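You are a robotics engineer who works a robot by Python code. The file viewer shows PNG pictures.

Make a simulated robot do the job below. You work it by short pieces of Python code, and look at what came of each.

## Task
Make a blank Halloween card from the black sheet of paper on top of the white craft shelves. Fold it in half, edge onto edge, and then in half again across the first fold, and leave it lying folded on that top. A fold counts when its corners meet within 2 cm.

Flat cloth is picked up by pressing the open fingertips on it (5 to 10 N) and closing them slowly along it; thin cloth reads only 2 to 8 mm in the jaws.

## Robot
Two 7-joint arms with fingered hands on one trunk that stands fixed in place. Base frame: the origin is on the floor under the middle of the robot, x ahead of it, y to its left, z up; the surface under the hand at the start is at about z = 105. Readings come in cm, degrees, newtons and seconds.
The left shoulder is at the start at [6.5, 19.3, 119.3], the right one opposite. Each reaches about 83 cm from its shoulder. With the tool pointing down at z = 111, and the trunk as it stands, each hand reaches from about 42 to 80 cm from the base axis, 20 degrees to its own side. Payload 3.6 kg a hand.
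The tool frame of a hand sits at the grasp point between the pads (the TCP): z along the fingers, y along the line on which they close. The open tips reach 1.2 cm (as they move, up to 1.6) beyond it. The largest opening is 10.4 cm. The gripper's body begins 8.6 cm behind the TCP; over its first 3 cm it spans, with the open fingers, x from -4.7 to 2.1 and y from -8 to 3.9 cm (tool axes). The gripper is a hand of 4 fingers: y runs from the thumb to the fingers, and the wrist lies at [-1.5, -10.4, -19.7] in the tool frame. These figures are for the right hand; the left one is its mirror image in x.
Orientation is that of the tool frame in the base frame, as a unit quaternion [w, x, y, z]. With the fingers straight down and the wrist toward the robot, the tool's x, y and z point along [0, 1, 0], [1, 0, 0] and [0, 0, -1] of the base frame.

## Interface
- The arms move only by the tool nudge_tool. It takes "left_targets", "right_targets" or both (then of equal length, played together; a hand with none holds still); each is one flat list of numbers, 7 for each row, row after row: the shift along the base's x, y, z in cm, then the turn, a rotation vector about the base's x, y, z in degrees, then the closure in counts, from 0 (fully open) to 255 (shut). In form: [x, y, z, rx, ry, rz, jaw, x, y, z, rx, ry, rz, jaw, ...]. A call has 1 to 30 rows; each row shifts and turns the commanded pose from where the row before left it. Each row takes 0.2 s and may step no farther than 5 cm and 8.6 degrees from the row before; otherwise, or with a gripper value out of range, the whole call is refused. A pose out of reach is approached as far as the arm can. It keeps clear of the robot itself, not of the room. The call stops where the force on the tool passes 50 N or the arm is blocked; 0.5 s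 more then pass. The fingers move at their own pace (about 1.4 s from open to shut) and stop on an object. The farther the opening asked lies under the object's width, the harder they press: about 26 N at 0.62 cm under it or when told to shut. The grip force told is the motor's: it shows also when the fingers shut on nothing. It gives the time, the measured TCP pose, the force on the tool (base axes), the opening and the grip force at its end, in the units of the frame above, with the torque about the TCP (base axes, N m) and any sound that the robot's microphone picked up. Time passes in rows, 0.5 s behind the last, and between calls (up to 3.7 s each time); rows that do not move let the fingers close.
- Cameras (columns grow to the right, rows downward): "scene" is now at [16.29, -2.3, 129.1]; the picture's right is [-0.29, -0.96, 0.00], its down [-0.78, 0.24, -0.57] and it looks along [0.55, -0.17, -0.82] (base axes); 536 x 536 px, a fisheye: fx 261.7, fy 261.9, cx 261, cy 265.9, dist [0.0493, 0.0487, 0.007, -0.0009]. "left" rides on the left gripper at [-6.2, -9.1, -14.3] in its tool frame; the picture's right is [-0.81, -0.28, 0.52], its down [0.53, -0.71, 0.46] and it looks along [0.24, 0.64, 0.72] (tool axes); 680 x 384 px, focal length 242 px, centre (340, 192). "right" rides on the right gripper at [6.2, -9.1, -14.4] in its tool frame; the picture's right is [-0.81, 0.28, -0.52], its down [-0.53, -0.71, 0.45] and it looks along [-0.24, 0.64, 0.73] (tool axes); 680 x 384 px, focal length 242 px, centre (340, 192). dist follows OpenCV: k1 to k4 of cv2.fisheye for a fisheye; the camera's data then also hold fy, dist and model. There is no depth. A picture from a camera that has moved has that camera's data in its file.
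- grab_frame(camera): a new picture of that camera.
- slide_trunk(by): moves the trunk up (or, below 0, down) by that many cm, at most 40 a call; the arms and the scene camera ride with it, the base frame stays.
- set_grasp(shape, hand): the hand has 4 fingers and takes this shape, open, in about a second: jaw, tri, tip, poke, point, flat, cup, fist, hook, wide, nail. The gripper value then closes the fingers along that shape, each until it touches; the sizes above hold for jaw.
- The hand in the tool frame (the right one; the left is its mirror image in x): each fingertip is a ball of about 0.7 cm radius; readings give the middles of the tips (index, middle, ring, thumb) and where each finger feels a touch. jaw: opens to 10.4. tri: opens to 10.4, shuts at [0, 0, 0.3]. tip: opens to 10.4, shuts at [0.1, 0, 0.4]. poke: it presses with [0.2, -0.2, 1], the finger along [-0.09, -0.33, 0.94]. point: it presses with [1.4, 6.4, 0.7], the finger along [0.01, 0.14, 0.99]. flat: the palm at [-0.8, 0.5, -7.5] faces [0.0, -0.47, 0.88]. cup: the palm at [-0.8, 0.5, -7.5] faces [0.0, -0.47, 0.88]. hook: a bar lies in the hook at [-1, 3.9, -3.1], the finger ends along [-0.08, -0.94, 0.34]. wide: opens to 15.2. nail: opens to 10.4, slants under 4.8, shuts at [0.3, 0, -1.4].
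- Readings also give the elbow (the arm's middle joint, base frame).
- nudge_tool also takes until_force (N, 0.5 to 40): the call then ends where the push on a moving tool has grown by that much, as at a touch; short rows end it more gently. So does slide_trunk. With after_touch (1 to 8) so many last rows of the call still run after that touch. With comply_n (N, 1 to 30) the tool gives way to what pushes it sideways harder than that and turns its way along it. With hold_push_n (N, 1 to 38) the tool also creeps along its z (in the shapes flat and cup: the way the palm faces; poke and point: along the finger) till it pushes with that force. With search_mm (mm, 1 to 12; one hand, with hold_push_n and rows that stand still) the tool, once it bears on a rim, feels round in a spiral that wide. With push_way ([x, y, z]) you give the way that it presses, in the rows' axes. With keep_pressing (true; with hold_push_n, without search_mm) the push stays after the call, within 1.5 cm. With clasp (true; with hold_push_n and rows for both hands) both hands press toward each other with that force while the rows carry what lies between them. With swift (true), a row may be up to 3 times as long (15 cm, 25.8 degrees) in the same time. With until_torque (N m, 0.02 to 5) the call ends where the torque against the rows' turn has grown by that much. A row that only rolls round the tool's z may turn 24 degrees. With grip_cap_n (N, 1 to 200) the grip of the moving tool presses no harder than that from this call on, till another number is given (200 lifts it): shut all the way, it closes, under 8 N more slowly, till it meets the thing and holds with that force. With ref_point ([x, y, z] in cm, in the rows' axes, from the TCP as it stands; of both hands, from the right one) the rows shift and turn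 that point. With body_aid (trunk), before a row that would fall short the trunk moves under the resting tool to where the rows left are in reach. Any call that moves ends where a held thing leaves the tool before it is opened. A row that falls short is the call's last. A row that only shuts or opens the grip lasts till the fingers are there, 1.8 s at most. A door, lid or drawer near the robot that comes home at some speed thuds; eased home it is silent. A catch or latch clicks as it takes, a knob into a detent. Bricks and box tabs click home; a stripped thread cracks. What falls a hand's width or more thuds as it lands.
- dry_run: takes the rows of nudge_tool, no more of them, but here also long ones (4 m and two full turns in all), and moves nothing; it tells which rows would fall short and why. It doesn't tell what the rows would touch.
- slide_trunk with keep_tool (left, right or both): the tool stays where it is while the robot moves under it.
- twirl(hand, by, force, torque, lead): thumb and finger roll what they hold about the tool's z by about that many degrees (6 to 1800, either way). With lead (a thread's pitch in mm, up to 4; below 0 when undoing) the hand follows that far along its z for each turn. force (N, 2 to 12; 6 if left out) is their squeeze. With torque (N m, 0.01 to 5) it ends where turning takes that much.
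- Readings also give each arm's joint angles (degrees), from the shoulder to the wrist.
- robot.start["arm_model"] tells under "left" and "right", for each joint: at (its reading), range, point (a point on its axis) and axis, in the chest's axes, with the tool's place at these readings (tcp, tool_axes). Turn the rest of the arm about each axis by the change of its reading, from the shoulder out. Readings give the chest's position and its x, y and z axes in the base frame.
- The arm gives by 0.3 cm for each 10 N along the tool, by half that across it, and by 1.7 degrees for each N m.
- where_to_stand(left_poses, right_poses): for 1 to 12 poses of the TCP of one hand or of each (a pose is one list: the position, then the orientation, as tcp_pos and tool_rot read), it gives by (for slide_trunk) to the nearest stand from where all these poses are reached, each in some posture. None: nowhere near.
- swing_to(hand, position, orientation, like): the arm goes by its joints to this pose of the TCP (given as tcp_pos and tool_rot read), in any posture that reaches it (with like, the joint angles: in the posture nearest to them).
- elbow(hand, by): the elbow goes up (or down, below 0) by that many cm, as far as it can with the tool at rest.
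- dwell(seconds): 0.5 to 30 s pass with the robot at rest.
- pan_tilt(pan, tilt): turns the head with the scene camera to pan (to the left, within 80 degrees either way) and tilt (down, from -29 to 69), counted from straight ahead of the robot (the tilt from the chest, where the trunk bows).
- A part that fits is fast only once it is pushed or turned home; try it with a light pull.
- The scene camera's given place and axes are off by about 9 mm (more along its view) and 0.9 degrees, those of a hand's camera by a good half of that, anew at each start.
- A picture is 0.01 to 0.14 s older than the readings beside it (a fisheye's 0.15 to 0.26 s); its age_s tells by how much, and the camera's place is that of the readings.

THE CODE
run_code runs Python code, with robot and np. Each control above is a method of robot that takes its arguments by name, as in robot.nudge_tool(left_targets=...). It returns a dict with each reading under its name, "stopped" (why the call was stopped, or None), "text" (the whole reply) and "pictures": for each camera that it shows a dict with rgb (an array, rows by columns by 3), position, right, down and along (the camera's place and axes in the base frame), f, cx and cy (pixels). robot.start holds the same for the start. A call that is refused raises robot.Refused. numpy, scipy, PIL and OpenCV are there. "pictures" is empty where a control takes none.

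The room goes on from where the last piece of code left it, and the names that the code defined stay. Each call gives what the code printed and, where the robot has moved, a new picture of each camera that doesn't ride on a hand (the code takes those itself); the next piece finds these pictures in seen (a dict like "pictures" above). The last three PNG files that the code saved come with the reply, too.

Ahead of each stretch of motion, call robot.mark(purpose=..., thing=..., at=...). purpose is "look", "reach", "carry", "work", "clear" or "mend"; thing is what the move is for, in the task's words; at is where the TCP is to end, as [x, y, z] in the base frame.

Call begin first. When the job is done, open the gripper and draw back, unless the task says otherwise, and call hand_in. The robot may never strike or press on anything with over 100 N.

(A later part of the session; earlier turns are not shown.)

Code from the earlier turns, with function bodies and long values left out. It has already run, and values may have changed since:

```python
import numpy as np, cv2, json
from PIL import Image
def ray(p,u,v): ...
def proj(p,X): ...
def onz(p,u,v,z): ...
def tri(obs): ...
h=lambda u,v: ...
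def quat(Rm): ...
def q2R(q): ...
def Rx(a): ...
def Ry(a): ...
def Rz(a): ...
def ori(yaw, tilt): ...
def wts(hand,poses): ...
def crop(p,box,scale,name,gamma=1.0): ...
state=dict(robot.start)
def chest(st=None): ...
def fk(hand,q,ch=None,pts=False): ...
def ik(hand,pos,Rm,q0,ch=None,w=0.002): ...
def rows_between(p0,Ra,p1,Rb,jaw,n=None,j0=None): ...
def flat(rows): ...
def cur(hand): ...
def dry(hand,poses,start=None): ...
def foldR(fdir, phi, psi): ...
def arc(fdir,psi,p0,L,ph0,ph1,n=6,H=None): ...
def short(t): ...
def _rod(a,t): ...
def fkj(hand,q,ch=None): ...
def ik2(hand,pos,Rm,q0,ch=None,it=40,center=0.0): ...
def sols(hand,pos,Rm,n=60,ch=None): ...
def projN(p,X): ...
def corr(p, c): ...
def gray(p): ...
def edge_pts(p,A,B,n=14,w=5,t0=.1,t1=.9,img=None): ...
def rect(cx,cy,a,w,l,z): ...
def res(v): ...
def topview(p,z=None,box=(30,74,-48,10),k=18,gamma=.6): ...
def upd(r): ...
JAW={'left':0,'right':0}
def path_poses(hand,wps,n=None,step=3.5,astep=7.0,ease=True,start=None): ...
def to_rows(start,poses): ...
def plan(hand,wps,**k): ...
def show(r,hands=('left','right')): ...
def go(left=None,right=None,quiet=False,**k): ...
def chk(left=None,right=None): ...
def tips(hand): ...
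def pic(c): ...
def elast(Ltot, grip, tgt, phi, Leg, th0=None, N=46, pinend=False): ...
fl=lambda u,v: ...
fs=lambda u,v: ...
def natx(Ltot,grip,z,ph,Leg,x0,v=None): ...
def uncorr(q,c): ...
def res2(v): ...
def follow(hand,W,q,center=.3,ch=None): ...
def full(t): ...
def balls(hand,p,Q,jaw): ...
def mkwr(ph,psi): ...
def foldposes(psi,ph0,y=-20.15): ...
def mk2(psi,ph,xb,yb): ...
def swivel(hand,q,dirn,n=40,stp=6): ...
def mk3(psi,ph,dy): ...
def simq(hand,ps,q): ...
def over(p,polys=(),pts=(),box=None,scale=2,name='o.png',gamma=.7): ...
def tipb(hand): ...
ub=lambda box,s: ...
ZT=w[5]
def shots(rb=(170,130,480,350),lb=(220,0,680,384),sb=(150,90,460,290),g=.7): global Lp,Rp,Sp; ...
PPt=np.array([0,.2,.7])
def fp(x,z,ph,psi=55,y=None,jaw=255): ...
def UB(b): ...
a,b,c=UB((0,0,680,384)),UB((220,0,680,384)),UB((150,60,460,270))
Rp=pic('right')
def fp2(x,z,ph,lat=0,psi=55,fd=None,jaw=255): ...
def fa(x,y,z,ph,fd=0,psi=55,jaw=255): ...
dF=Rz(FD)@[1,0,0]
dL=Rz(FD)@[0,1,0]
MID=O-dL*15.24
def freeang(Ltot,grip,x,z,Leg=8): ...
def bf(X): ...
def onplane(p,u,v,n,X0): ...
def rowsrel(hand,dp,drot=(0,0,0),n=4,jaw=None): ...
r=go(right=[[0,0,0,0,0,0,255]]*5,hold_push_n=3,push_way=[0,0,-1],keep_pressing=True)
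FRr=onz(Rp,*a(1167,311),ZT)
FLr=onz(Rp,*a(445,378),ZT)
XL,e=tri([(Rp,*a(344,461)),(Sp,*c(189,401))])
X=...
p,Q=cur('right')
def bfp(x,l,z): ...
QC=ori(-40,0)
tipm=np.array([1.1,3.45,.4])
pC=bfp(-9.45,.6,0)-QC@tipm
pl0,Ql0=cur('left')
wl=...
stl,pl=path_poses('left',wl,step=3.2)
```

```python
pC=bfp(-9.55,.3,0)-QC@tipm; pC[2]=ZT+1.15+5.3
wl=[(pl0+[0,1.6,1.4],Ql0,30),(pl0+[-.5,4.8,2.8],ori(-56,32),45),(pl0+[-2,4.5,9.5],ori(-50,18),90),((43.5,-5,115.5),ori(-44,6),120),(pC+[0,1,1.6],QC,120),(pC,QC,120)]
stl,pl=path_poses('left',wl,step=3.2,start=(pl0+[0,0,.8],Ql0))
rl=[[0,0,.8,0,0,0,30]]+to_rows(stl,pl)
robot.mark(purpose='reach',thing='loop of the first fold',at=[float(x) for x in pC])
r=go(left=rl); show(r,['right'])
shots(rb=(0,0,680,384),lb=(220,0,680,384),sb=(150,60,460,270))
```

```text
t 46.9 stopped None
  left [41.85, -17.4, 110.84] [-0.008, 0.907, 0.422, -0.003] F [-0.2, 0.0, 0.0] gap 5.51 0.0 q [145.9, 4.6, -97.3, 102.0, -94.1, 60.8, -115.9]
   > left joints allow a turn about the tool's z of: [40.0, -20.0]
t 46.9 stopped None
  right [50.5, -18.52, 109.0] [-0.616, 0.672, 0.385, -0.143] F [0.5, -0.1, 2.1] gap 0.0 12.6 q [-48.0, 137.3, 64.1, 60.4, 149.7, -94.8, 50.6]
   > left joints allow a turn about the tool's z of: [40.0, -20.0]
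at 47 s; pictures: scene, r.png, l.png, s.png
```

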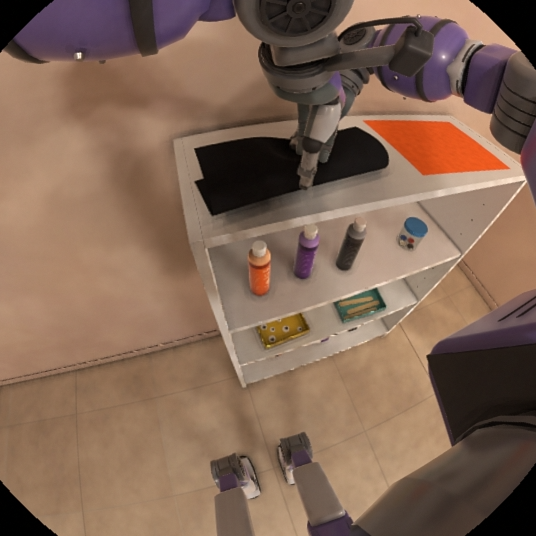

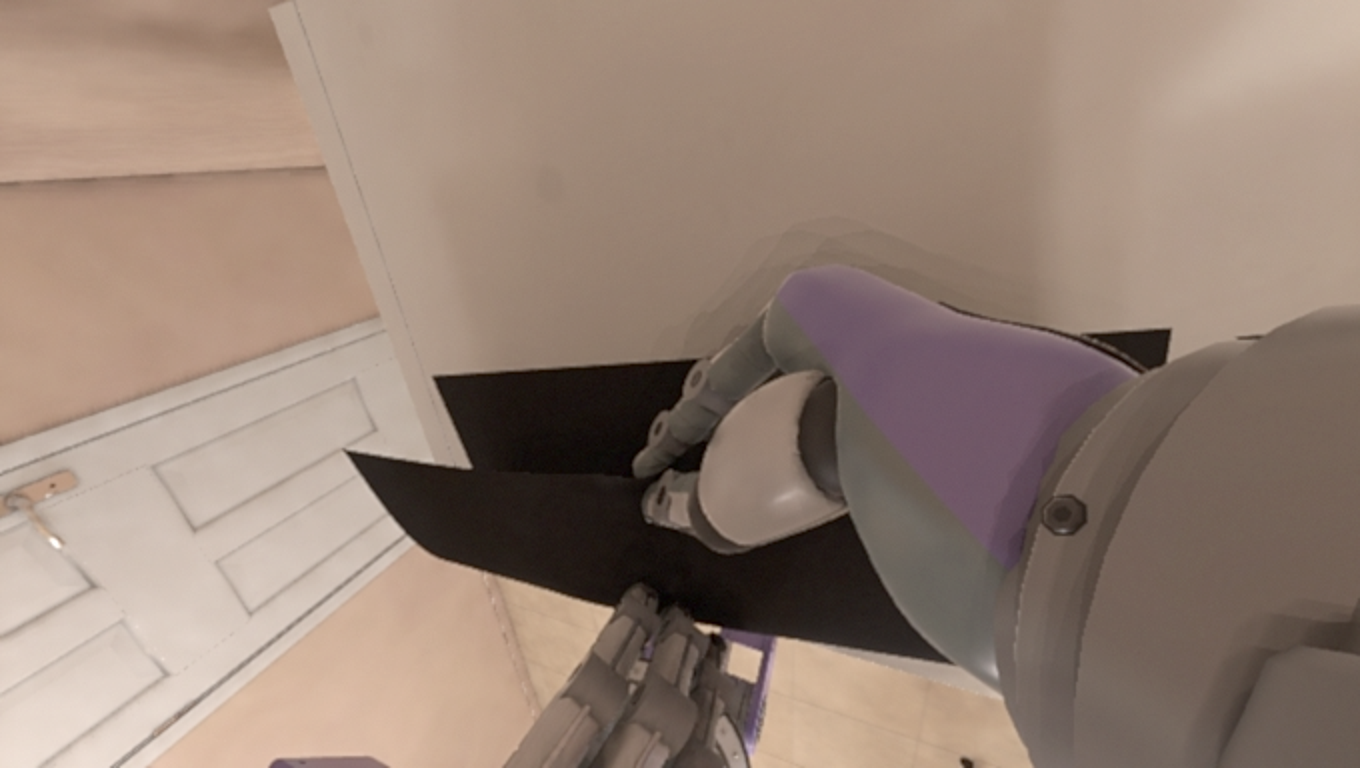

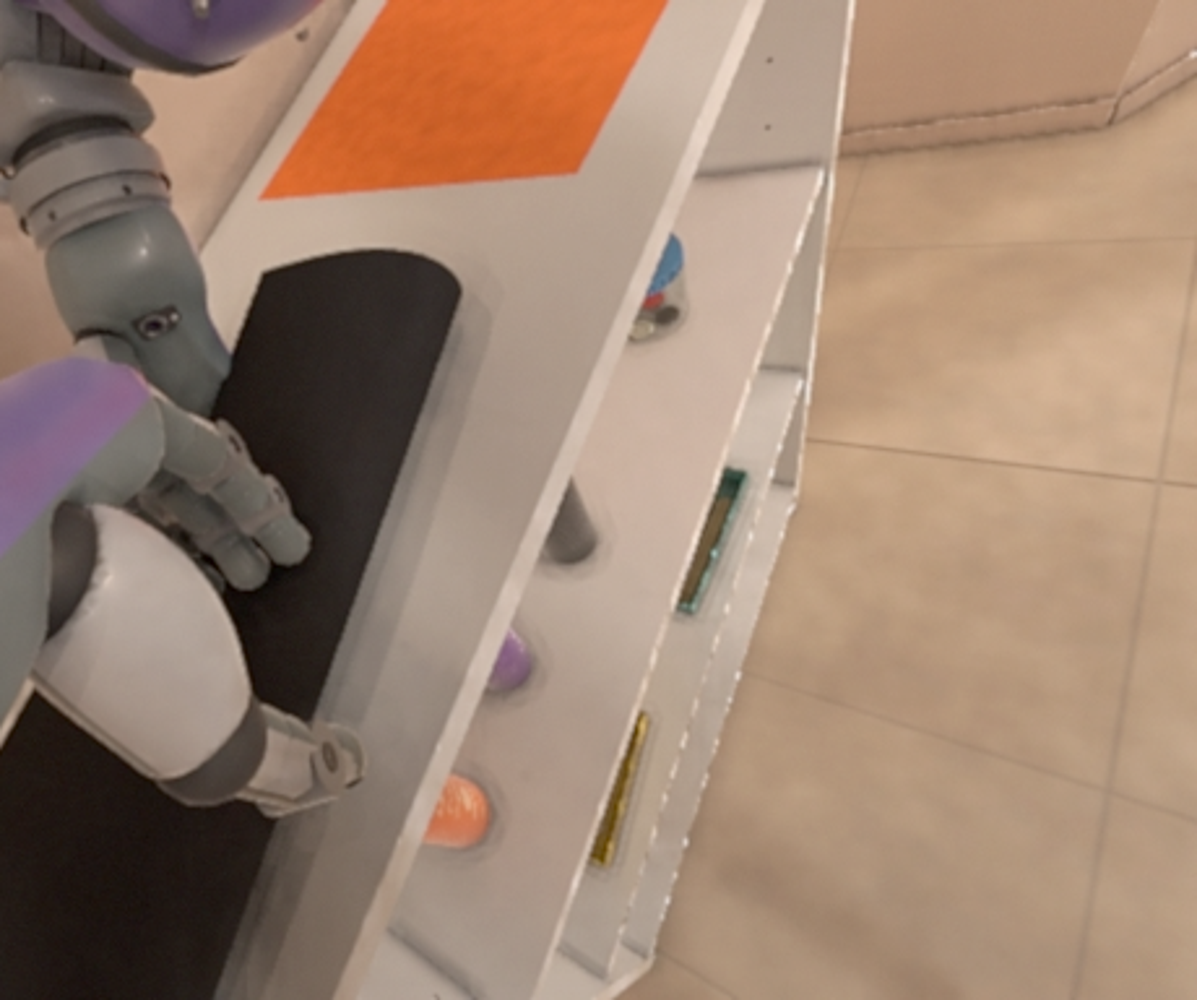

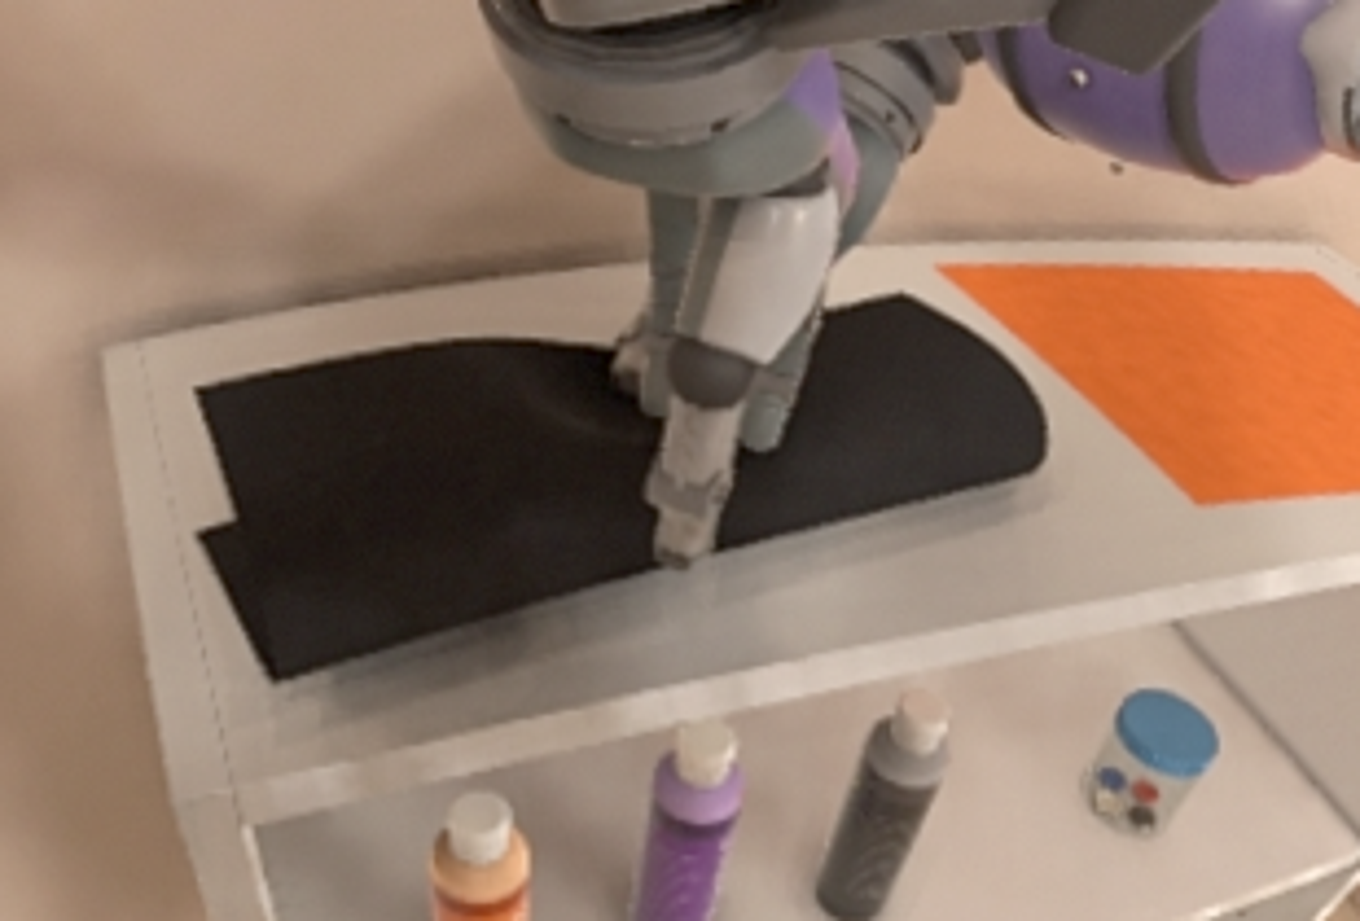

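```python
print([l for l in r['text'].split('\n') if 'touch' in l or 'fingertips' in l or 'pressing' in l])
CR=np.array([.5,-.45,0])
FRr=onz(Rp,*a(1171,327),ZT); FLr=onz(Rp,*a(433,376),ZT); print('FR',bf(FRr+CR),'FL',bf(FLr+CR),'scene FL',bf(onz(Sp,*c(197,536),ZT)))
XL,e=tri([(Rp,*a(343,449)),(Sp,*c(195,387))]); print('flap L',e,bf(XL))
XR,e=tri([(Lp,*b(262,273)),(Sp,*c(902,292))]); print('flap R',e,bf(XR),np.linalg.norm(XL-XR))
print('table L',[onz(Lp,*b(*u),ZT)[:2] for u in [(748,0),(340,995)]],'orange',onz(Lp,*b(260,199),ZT),onz(Lp,*b(578,174),ZT))
crop(Rp,(280,180,400,300),8,'r.png',.45); crop(Sp,(240,110,350,190),10,'s.png',.45)
```

```text
['left_fingertips: [[-0.65, 3.51, 0.38], [1.11, 3.53, 0.35], [2.65, 3.48, 0.17], [0.05, -3.56, 0.24]]', 'right_still pressing with: 3', 'right_fingertips: [[0.85, 0.54, 0.47], [-1.04, 0.37, 0.44], [-2.74, 0.03, 0.02], [-0.1, -0.52, 0.31]]', 'right_touch: [-, [-1.48, 4.17, -2.8], -, -]']
FR [ -1.   -15.83   0.  ] FL [ 0.4  14.65  0.  ] scene FL [ 0.05 15.13  0.  ]
flap L [0.05, 0.05] [-0.85 14.3   6.27]
flap R [0.11, 0.11] [ -2.93 -14.75   4.73] 29.16272560162868
table L [array([ 39.07, -52.15]), array([38.88, -8.52])] orange [ 66.05 -43.56 104.77] [ 43.4  -42.25 104.77]
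at 47 s; pictures: r.png, s.png
```

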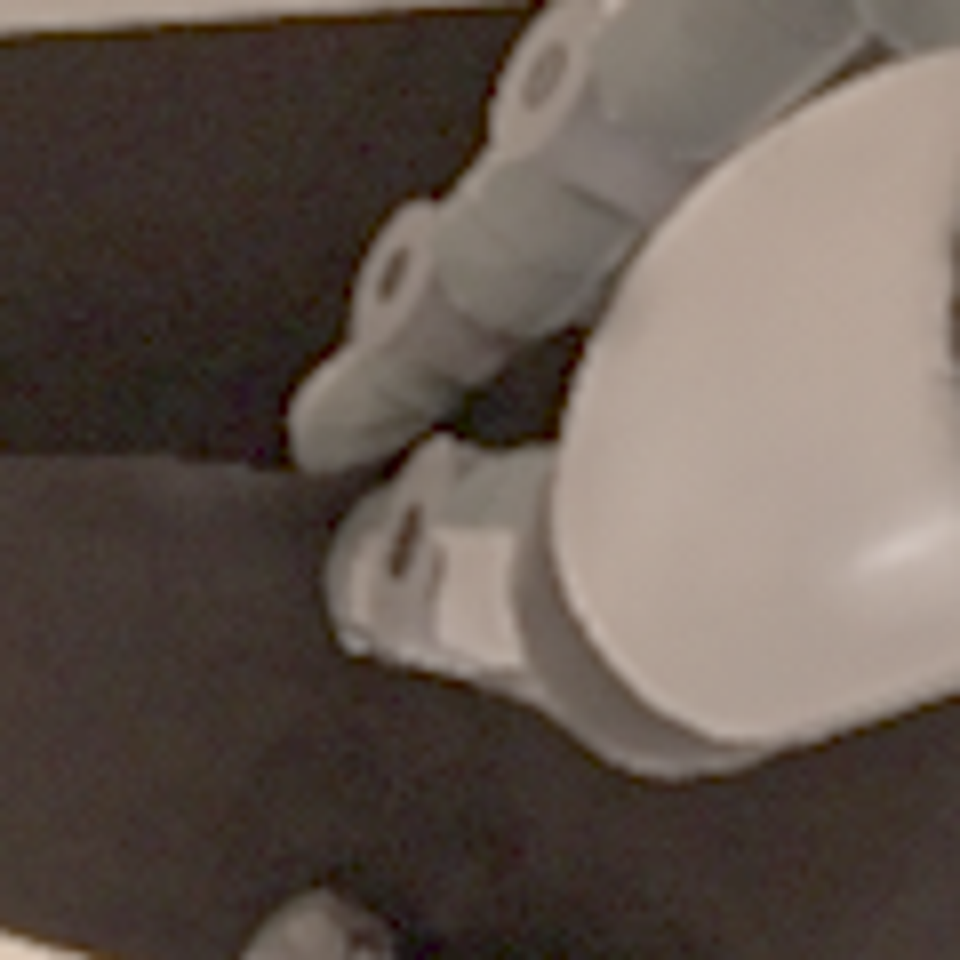

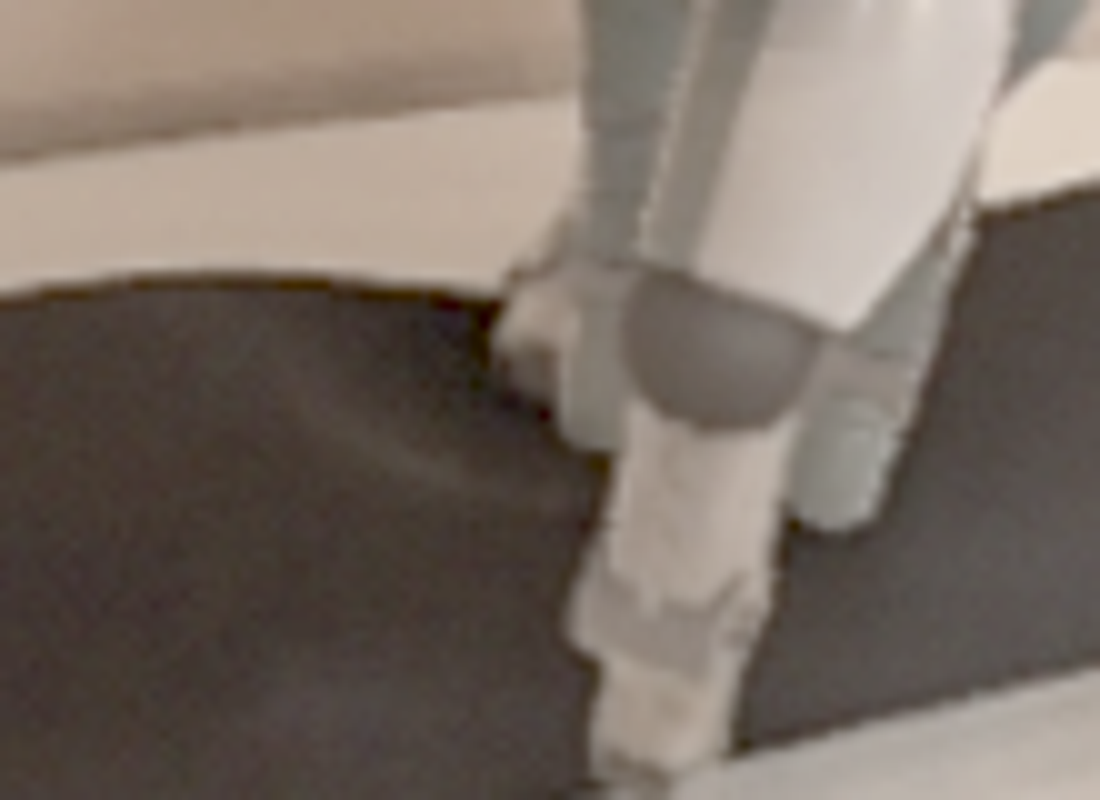

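```python
robot.mark(purpose='work',thing='first fold of the black sheet of paper',at=[41.9,-17.4,106.3])
r=go(left=rowsrel('left',(0.1,0,-3.4),n=8),until_force=8); show(r,['right'])
shots(rb=(0,0,680,384),lb=(220,0,680,384),sb=(150,60,460,270))
print([bf(x) for x in tips('left')])
```

```text
t 49.1 stopped None
  left [41.8, -17.45, 107.8] [-0.004, 0.906, 0.424, 0.0] F [2.8, 0.8, 5.5] gap 5.57 0.2 q [144.9, 4.0, -100.9, 104.4, -98.9, 57.7, -111.2]
   > left joints allow a turn about the tool's z of: [40.0, -80.0]
t 49.1 stopped None
  right [50.45, -18.52, 108.95] [-0.614, 0.673, 0.386, -0.144] F [-0.7, -0.2, 2.9] gap 0.0 12.5 q [-47.4, 137.1, 64.1, 60.9, 149.4, -94.7, 50.8]
   > left joints allow a turn about the tool's z of: [40.0, -80.0]
[array([-10.51,  -0.89,   2.66]), array([-9.47,  0.3 ,  2.6 ]), array([-8.11,  1.2 ,  3.06]), array([-14.72,   4.96,   2.81])]
at 49 s; pictures: scene, r.png, l.png, s.png
```

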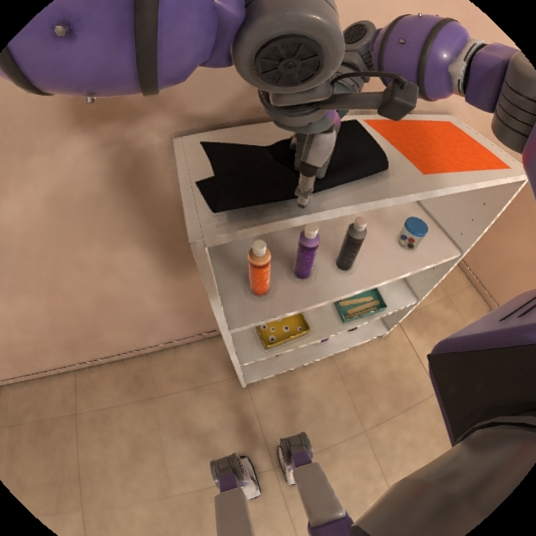

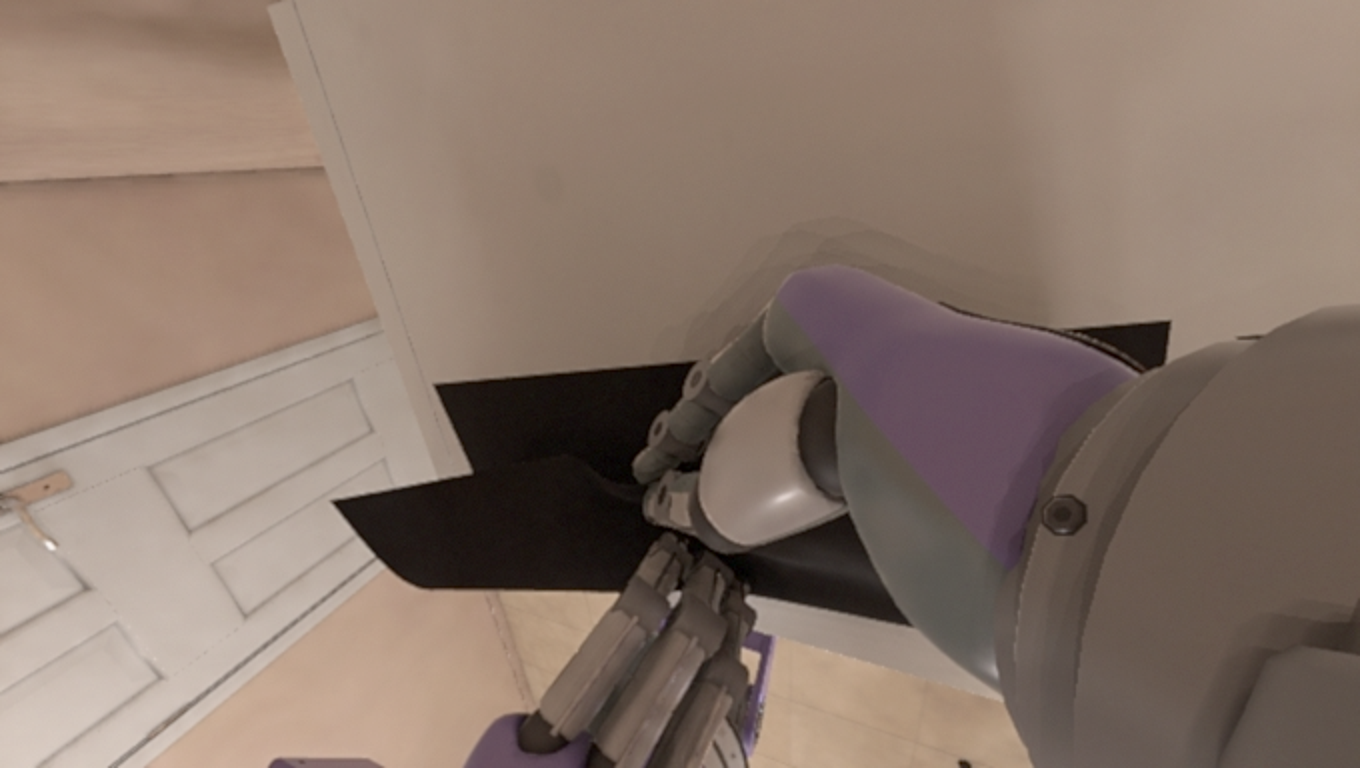

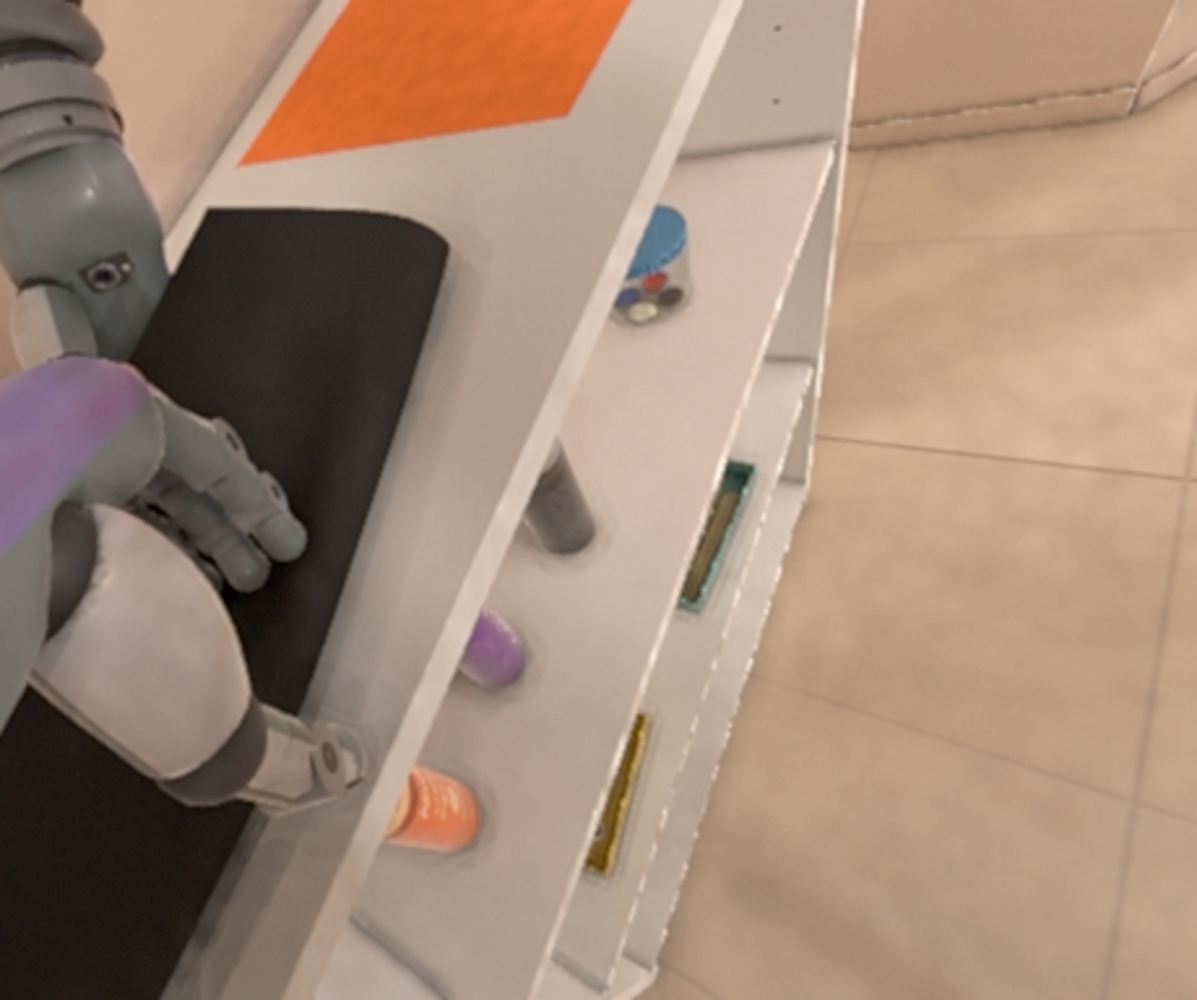

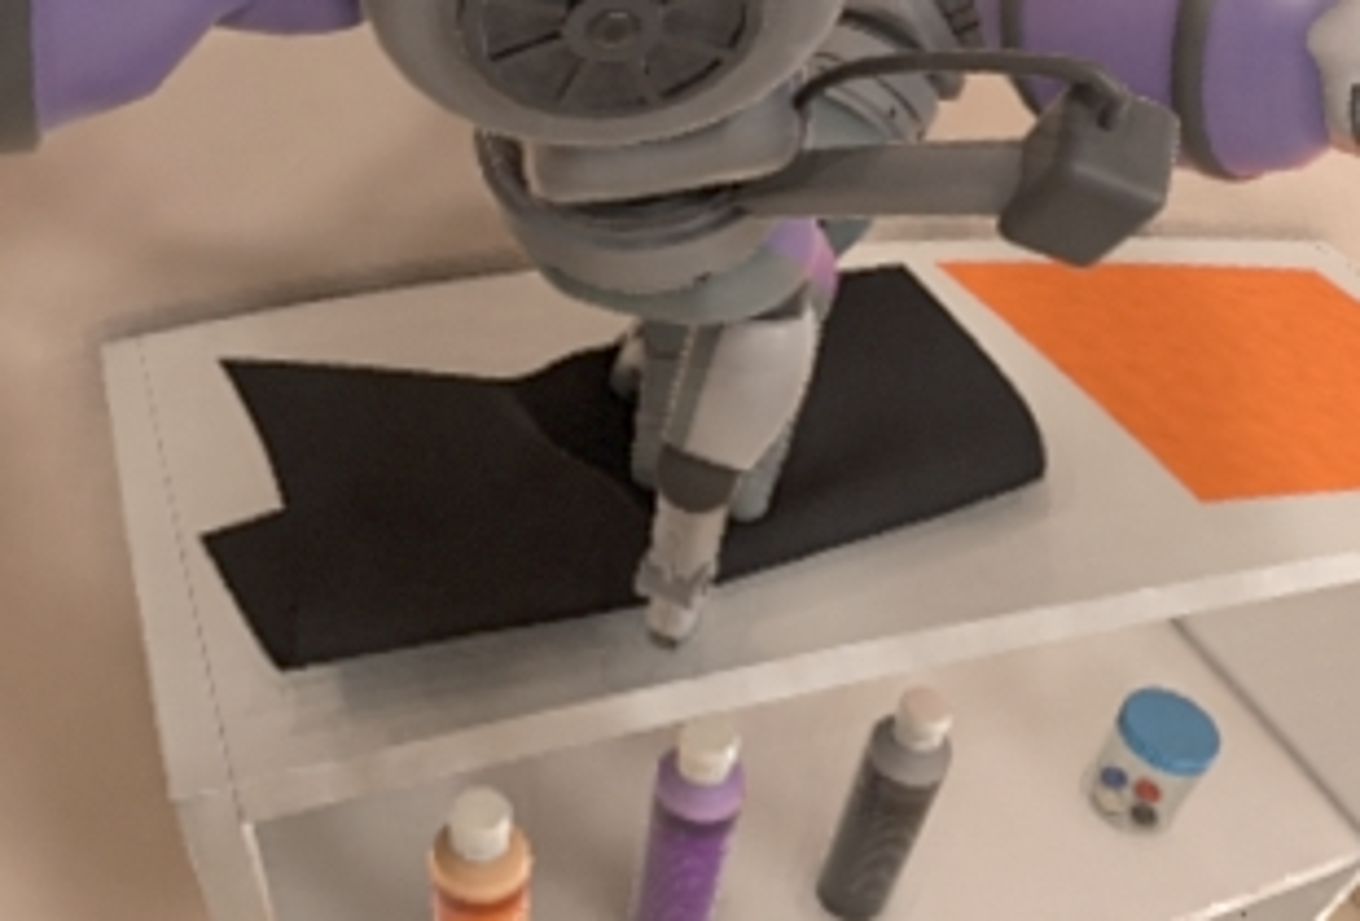

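```python
print([l for l in r['text'].split('\n') if 'touch' in l or 'fingertips' in l or 'pressing' in l])
FRr=onz(Rp,*a(1170,320),ZT); FLr=onz(Rp,*a(434,384),ZT); print('FR',bf(FRr+CR),'FL',bf(FLr+CR),'scene FL',bf(onz(Sp,*c(199,538),ZT)))
XL,e=tri([(Rp,*a(331,501)),(Sp,*c(218,358))]); print('flap L',e,bf(XL))
XR,e=tri([(Lp,*b(207,208)),(Sp,*c(903,263))]); print('flap R',e,bf(XR),np.linalg.norm(XL-XR))
def apex(p,uv,rad):
    # bend axis along dL, circle of radius rad resting on the top, tangent to the ray from the near side
    o,d=ray(p,*uv); o2=bf(o); d2=np.array([d@dF,d@dL,d[2]]); k=np.hypot(d2[0],d2[2]); n=np.array([-d2[2],d2[0]])/k
    xc=o2[0]+(rad-(rad-o2[2])*n[1])/n[0]; t=((xc-o2[0])*d2[0]+(rad-o2[2])*d2[2])/k**2
    return round(xc-rad,2),round(o2[1]+t*d2[1],1)
for rad in (.8,1.1,1.5,2):
    print(rad,'L',[apex(Lp,b(*u),rad) for u in [(160,995),(250,815),(305,700),(350,575),(400,420),(445,260)]],'S',[apex(Sp,c(*u),rad) for u in [(300,667),(480,630),(640,603),(725,583),(880,535),(1030,485)]])
crop(Rp,(240,180,420,320),6.5,'r.png',.4); crop(Sp,(190,110,350,220),8,'s.png',.4)
```

```text
['left_fingertips: [[-0.45, 3.63, 0.34], [1.1, 3.38, 0.41], [2.73, 3.56, -0.05], [0.05, -3.56, 0.24]]', 'right_still pressing with: 3', 'right_fingertips: [[0.74, 0.49, 0.42], [-1.04, 0.37, 0.44], [-2.74, 0.03, 0.02], [-0.21, -0.45, 0.34]]', 'right_touch: [-, [-1.38, 4.18, -2.77], -, -]']
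FR [ -0.89 -15.77   0.  ] FL [-0.19 15.06  0.  ] scene FL [-0.36 15.16  0.  ]
flap L [0.07, 0.07] [-2.62 13.89  7.88]
flap R [0.1, 0.1] [ -2.67 -14.72   5.78] 28.68841905928709
0.8 L [(np.float64(-10.18), np.float64(12.6)), (np.float64(-11.24), np.float64(7.4)), (np.float64(-11.9), np.float64(3.7)), (np.float64(-12.11), np.float64(-0.7)), (np.float64(-12.18), np.float64(-6.9)), (np.float64(-11.94), np.float64(-14.9))] S [(np.float64(-9.19), np.float64(14.6)), (np.float64(-10.38), np.float64(8.9)), (np.float64(-11.62), np.float64(3.7)), (np.float64(-12.02), np.float64(0.5)), (np.float64(-12.18), np.float64(-6.5)), (np.float64(-12.07), np.float64(-15.0))]
1.1 L [(np.float64(-10.34), np.float64(12.6)), (np.float64(-11.39), np.float64(7.3)), (np.float64(-12.04), np.float64(3.7)), (np.float64(-12.25), np.float64(-0.6)), (np.float64(-12.32), np.float64(-6.8)), (np.float64(-12.08), np.float64(-14.8))] S [(np.float64(-9.37), np.float64(14.6)), (np.float64(-10.56), np.float64(9.0)), (np.float64(-11.79), np.float64(3.7)), (np.float64(-12.19), np.float64(0.6)), (np.float64(-12.35), np.float64(-6.4)), (np.float64(-12.24), np.float64(-14.9))]
1.5 L [(np.float64(-10.54), np.float64(12.5)), (np.float64(-11.58), np.float64(7.3)), (np.float64(-12.23), np.float64(3.7)), (np.float64(-12.44), np.float64(-0.6)), (np.float64(-12.5), np.float64(-6.7)), (np.float64(-12.27), np.float64(-14.6))] S [(np.float64(-9.61), np.float64(14.6)), (np.float64(-10.8), np.float64(9.0)), (np.float64(-12.03), np.float64(3.8)), (np.float64(-12.42), np.float64(0.7)), (np.float64(-12.58), np.float64(-6.2)), (np.float64(-12.47), np.float64(-14.7))]
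2 L [(np.float64(-10.8), np.float64(12.4)), (np.float64(-11.83), np.float64(7.3)), (np.float64(-12.47), np.float64(3.7)), (np.float64(-12.68), np.float64(-0.5)), (np.float64(-12.74), np.float64(-6.6)), (np.float64(-12.51), np.float64(-14.3))] S [(np.float64(-9.91), np.float64(14.7)), (np.float64(-11.1), np.float64(9.1)), (np.float64(-12.31), np.float64(3.9)), (np.float64(-12.7), np.float64(0.8)), (np.float64(-12.87), np.float64(-6.1)), (np.float64(-12.76), np.float64(-14.4))]
at 49 s; pictures: r.png, s.png
```

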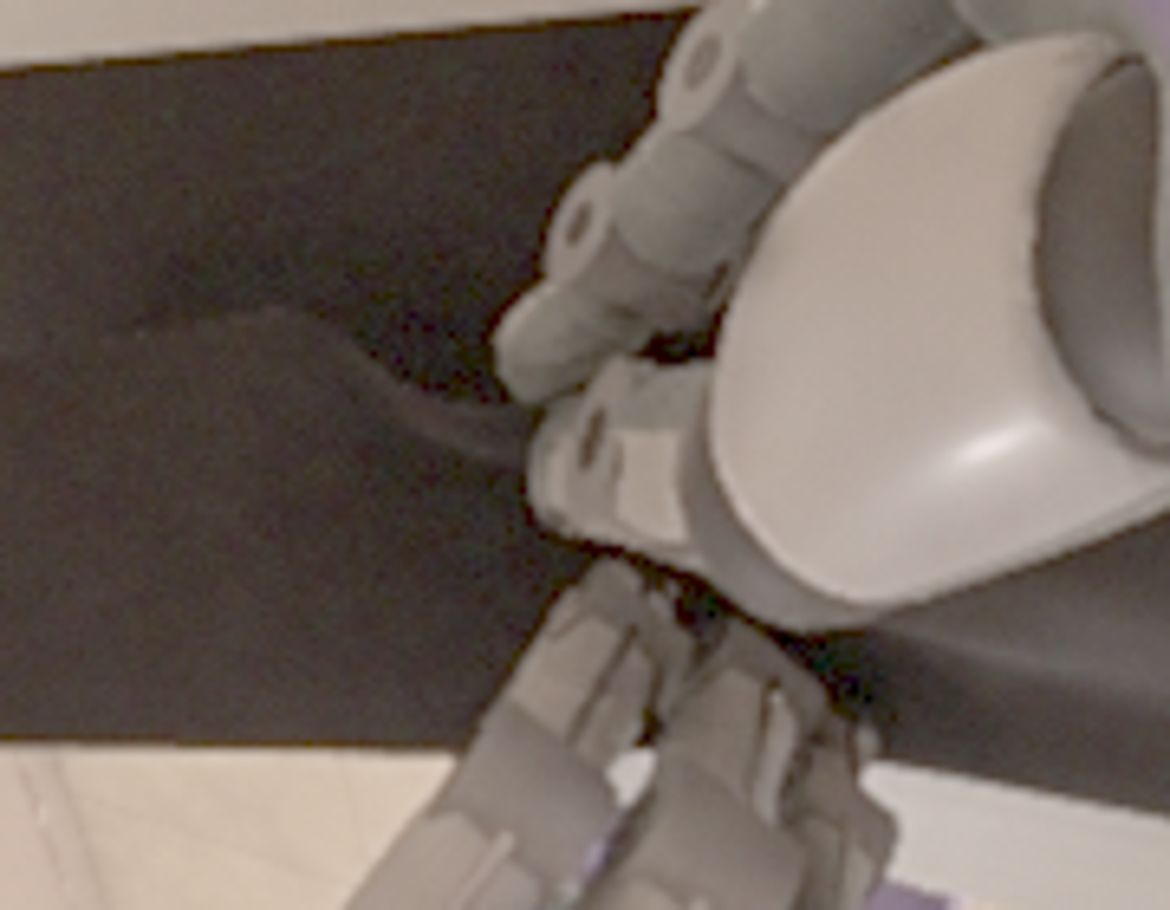

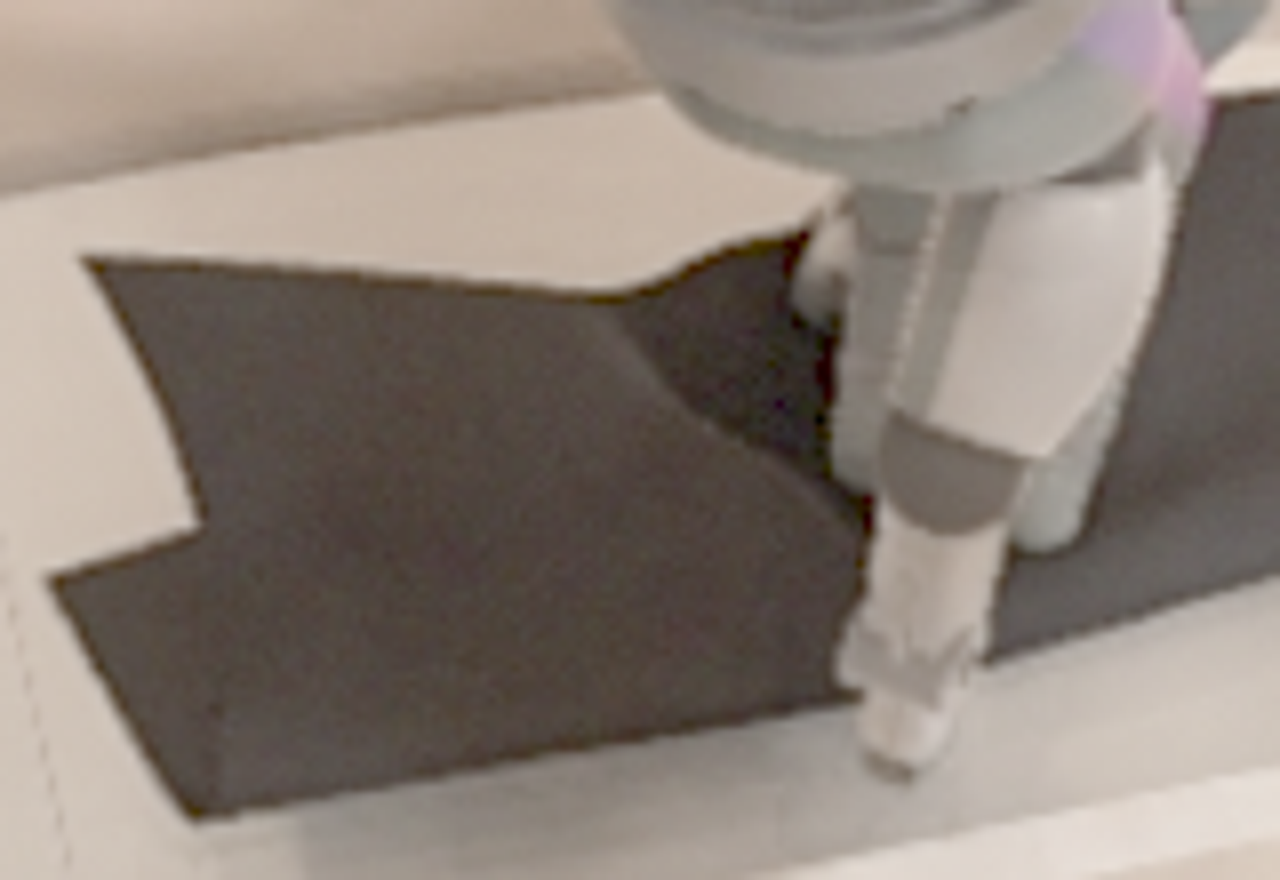

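```python
robot.mark(purpose='clear',thing='edge of the black sheet of paper',at=[50.5,-18.5,109.3])
r=go(right=[[0,0,.08,0,0,0,j] for j in (240,228,218)]+[[0,0,0,0,0,0,218]]*2,hold_push_n=3,push_way=[0,0,-1],keep_pressing=True); show(r,['left'])
print([l for l in r['text'].split('\n') if 'touch' in l or 'fingertips' in l or 'pressing' in l])
shots(rb=(0,0,680,384),lb=(220,0,680,384),sb=(150,60,460,270),g=.55)
```

```text
t 51.6 stopped None
  right [50.52, -18.54, 109.79] [-0.615, 0.673, 0.385, -0.143] F [1.7, -0.2, 1.9] gap 1.69 0.1 q [-46.5, 137.2, 64.2, 60.5, 149.8, -95.8, 51.5]
   > left_mean force: [-0.12, 0.22, 2.58]
   > right_mean force: [-0.73, 0.56, 5.2]
   > right joints allow a turn about the tool's z of: [20.0, -60.0]
t 51.6 stopped None
  left [41.71, -17.43, 107.47] [-0.003, 0.906, 0.423, -0.004] F [-0.6, 0.1, 2.3] gap 5.51 0.0 q [144.6, 4.0, -100.9, 104.4, -98.7, 57.6, -111.3]
   > left_mean force: [-0.12, 0.22, 2.58]
   > right_mean force: [-0.73, 0.56, 5.2]
   > right joints allow a turn about the tool's z of: [20.0, -60.0]
['left_fingertips: [[-0.54, 3.38, 0.42], [1.11, 3.58, 0.4], [2.85, 3.58, 0.01], [0.05, -3.56, 0.24]]', 'right_still pressing with: 3', 'right_fingertips: [[0.67, 1.54, 0.31], [-1.06, 1.63, 0.44], [-2.76, 1.8, 0.04], [-0.07, -1.57, 0.24]]', 'right_touch: [-, -, [-3.34, 4.89, -3.5], -]']
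at 52 s; pictures: scene, r.png, l.png, s.png
```

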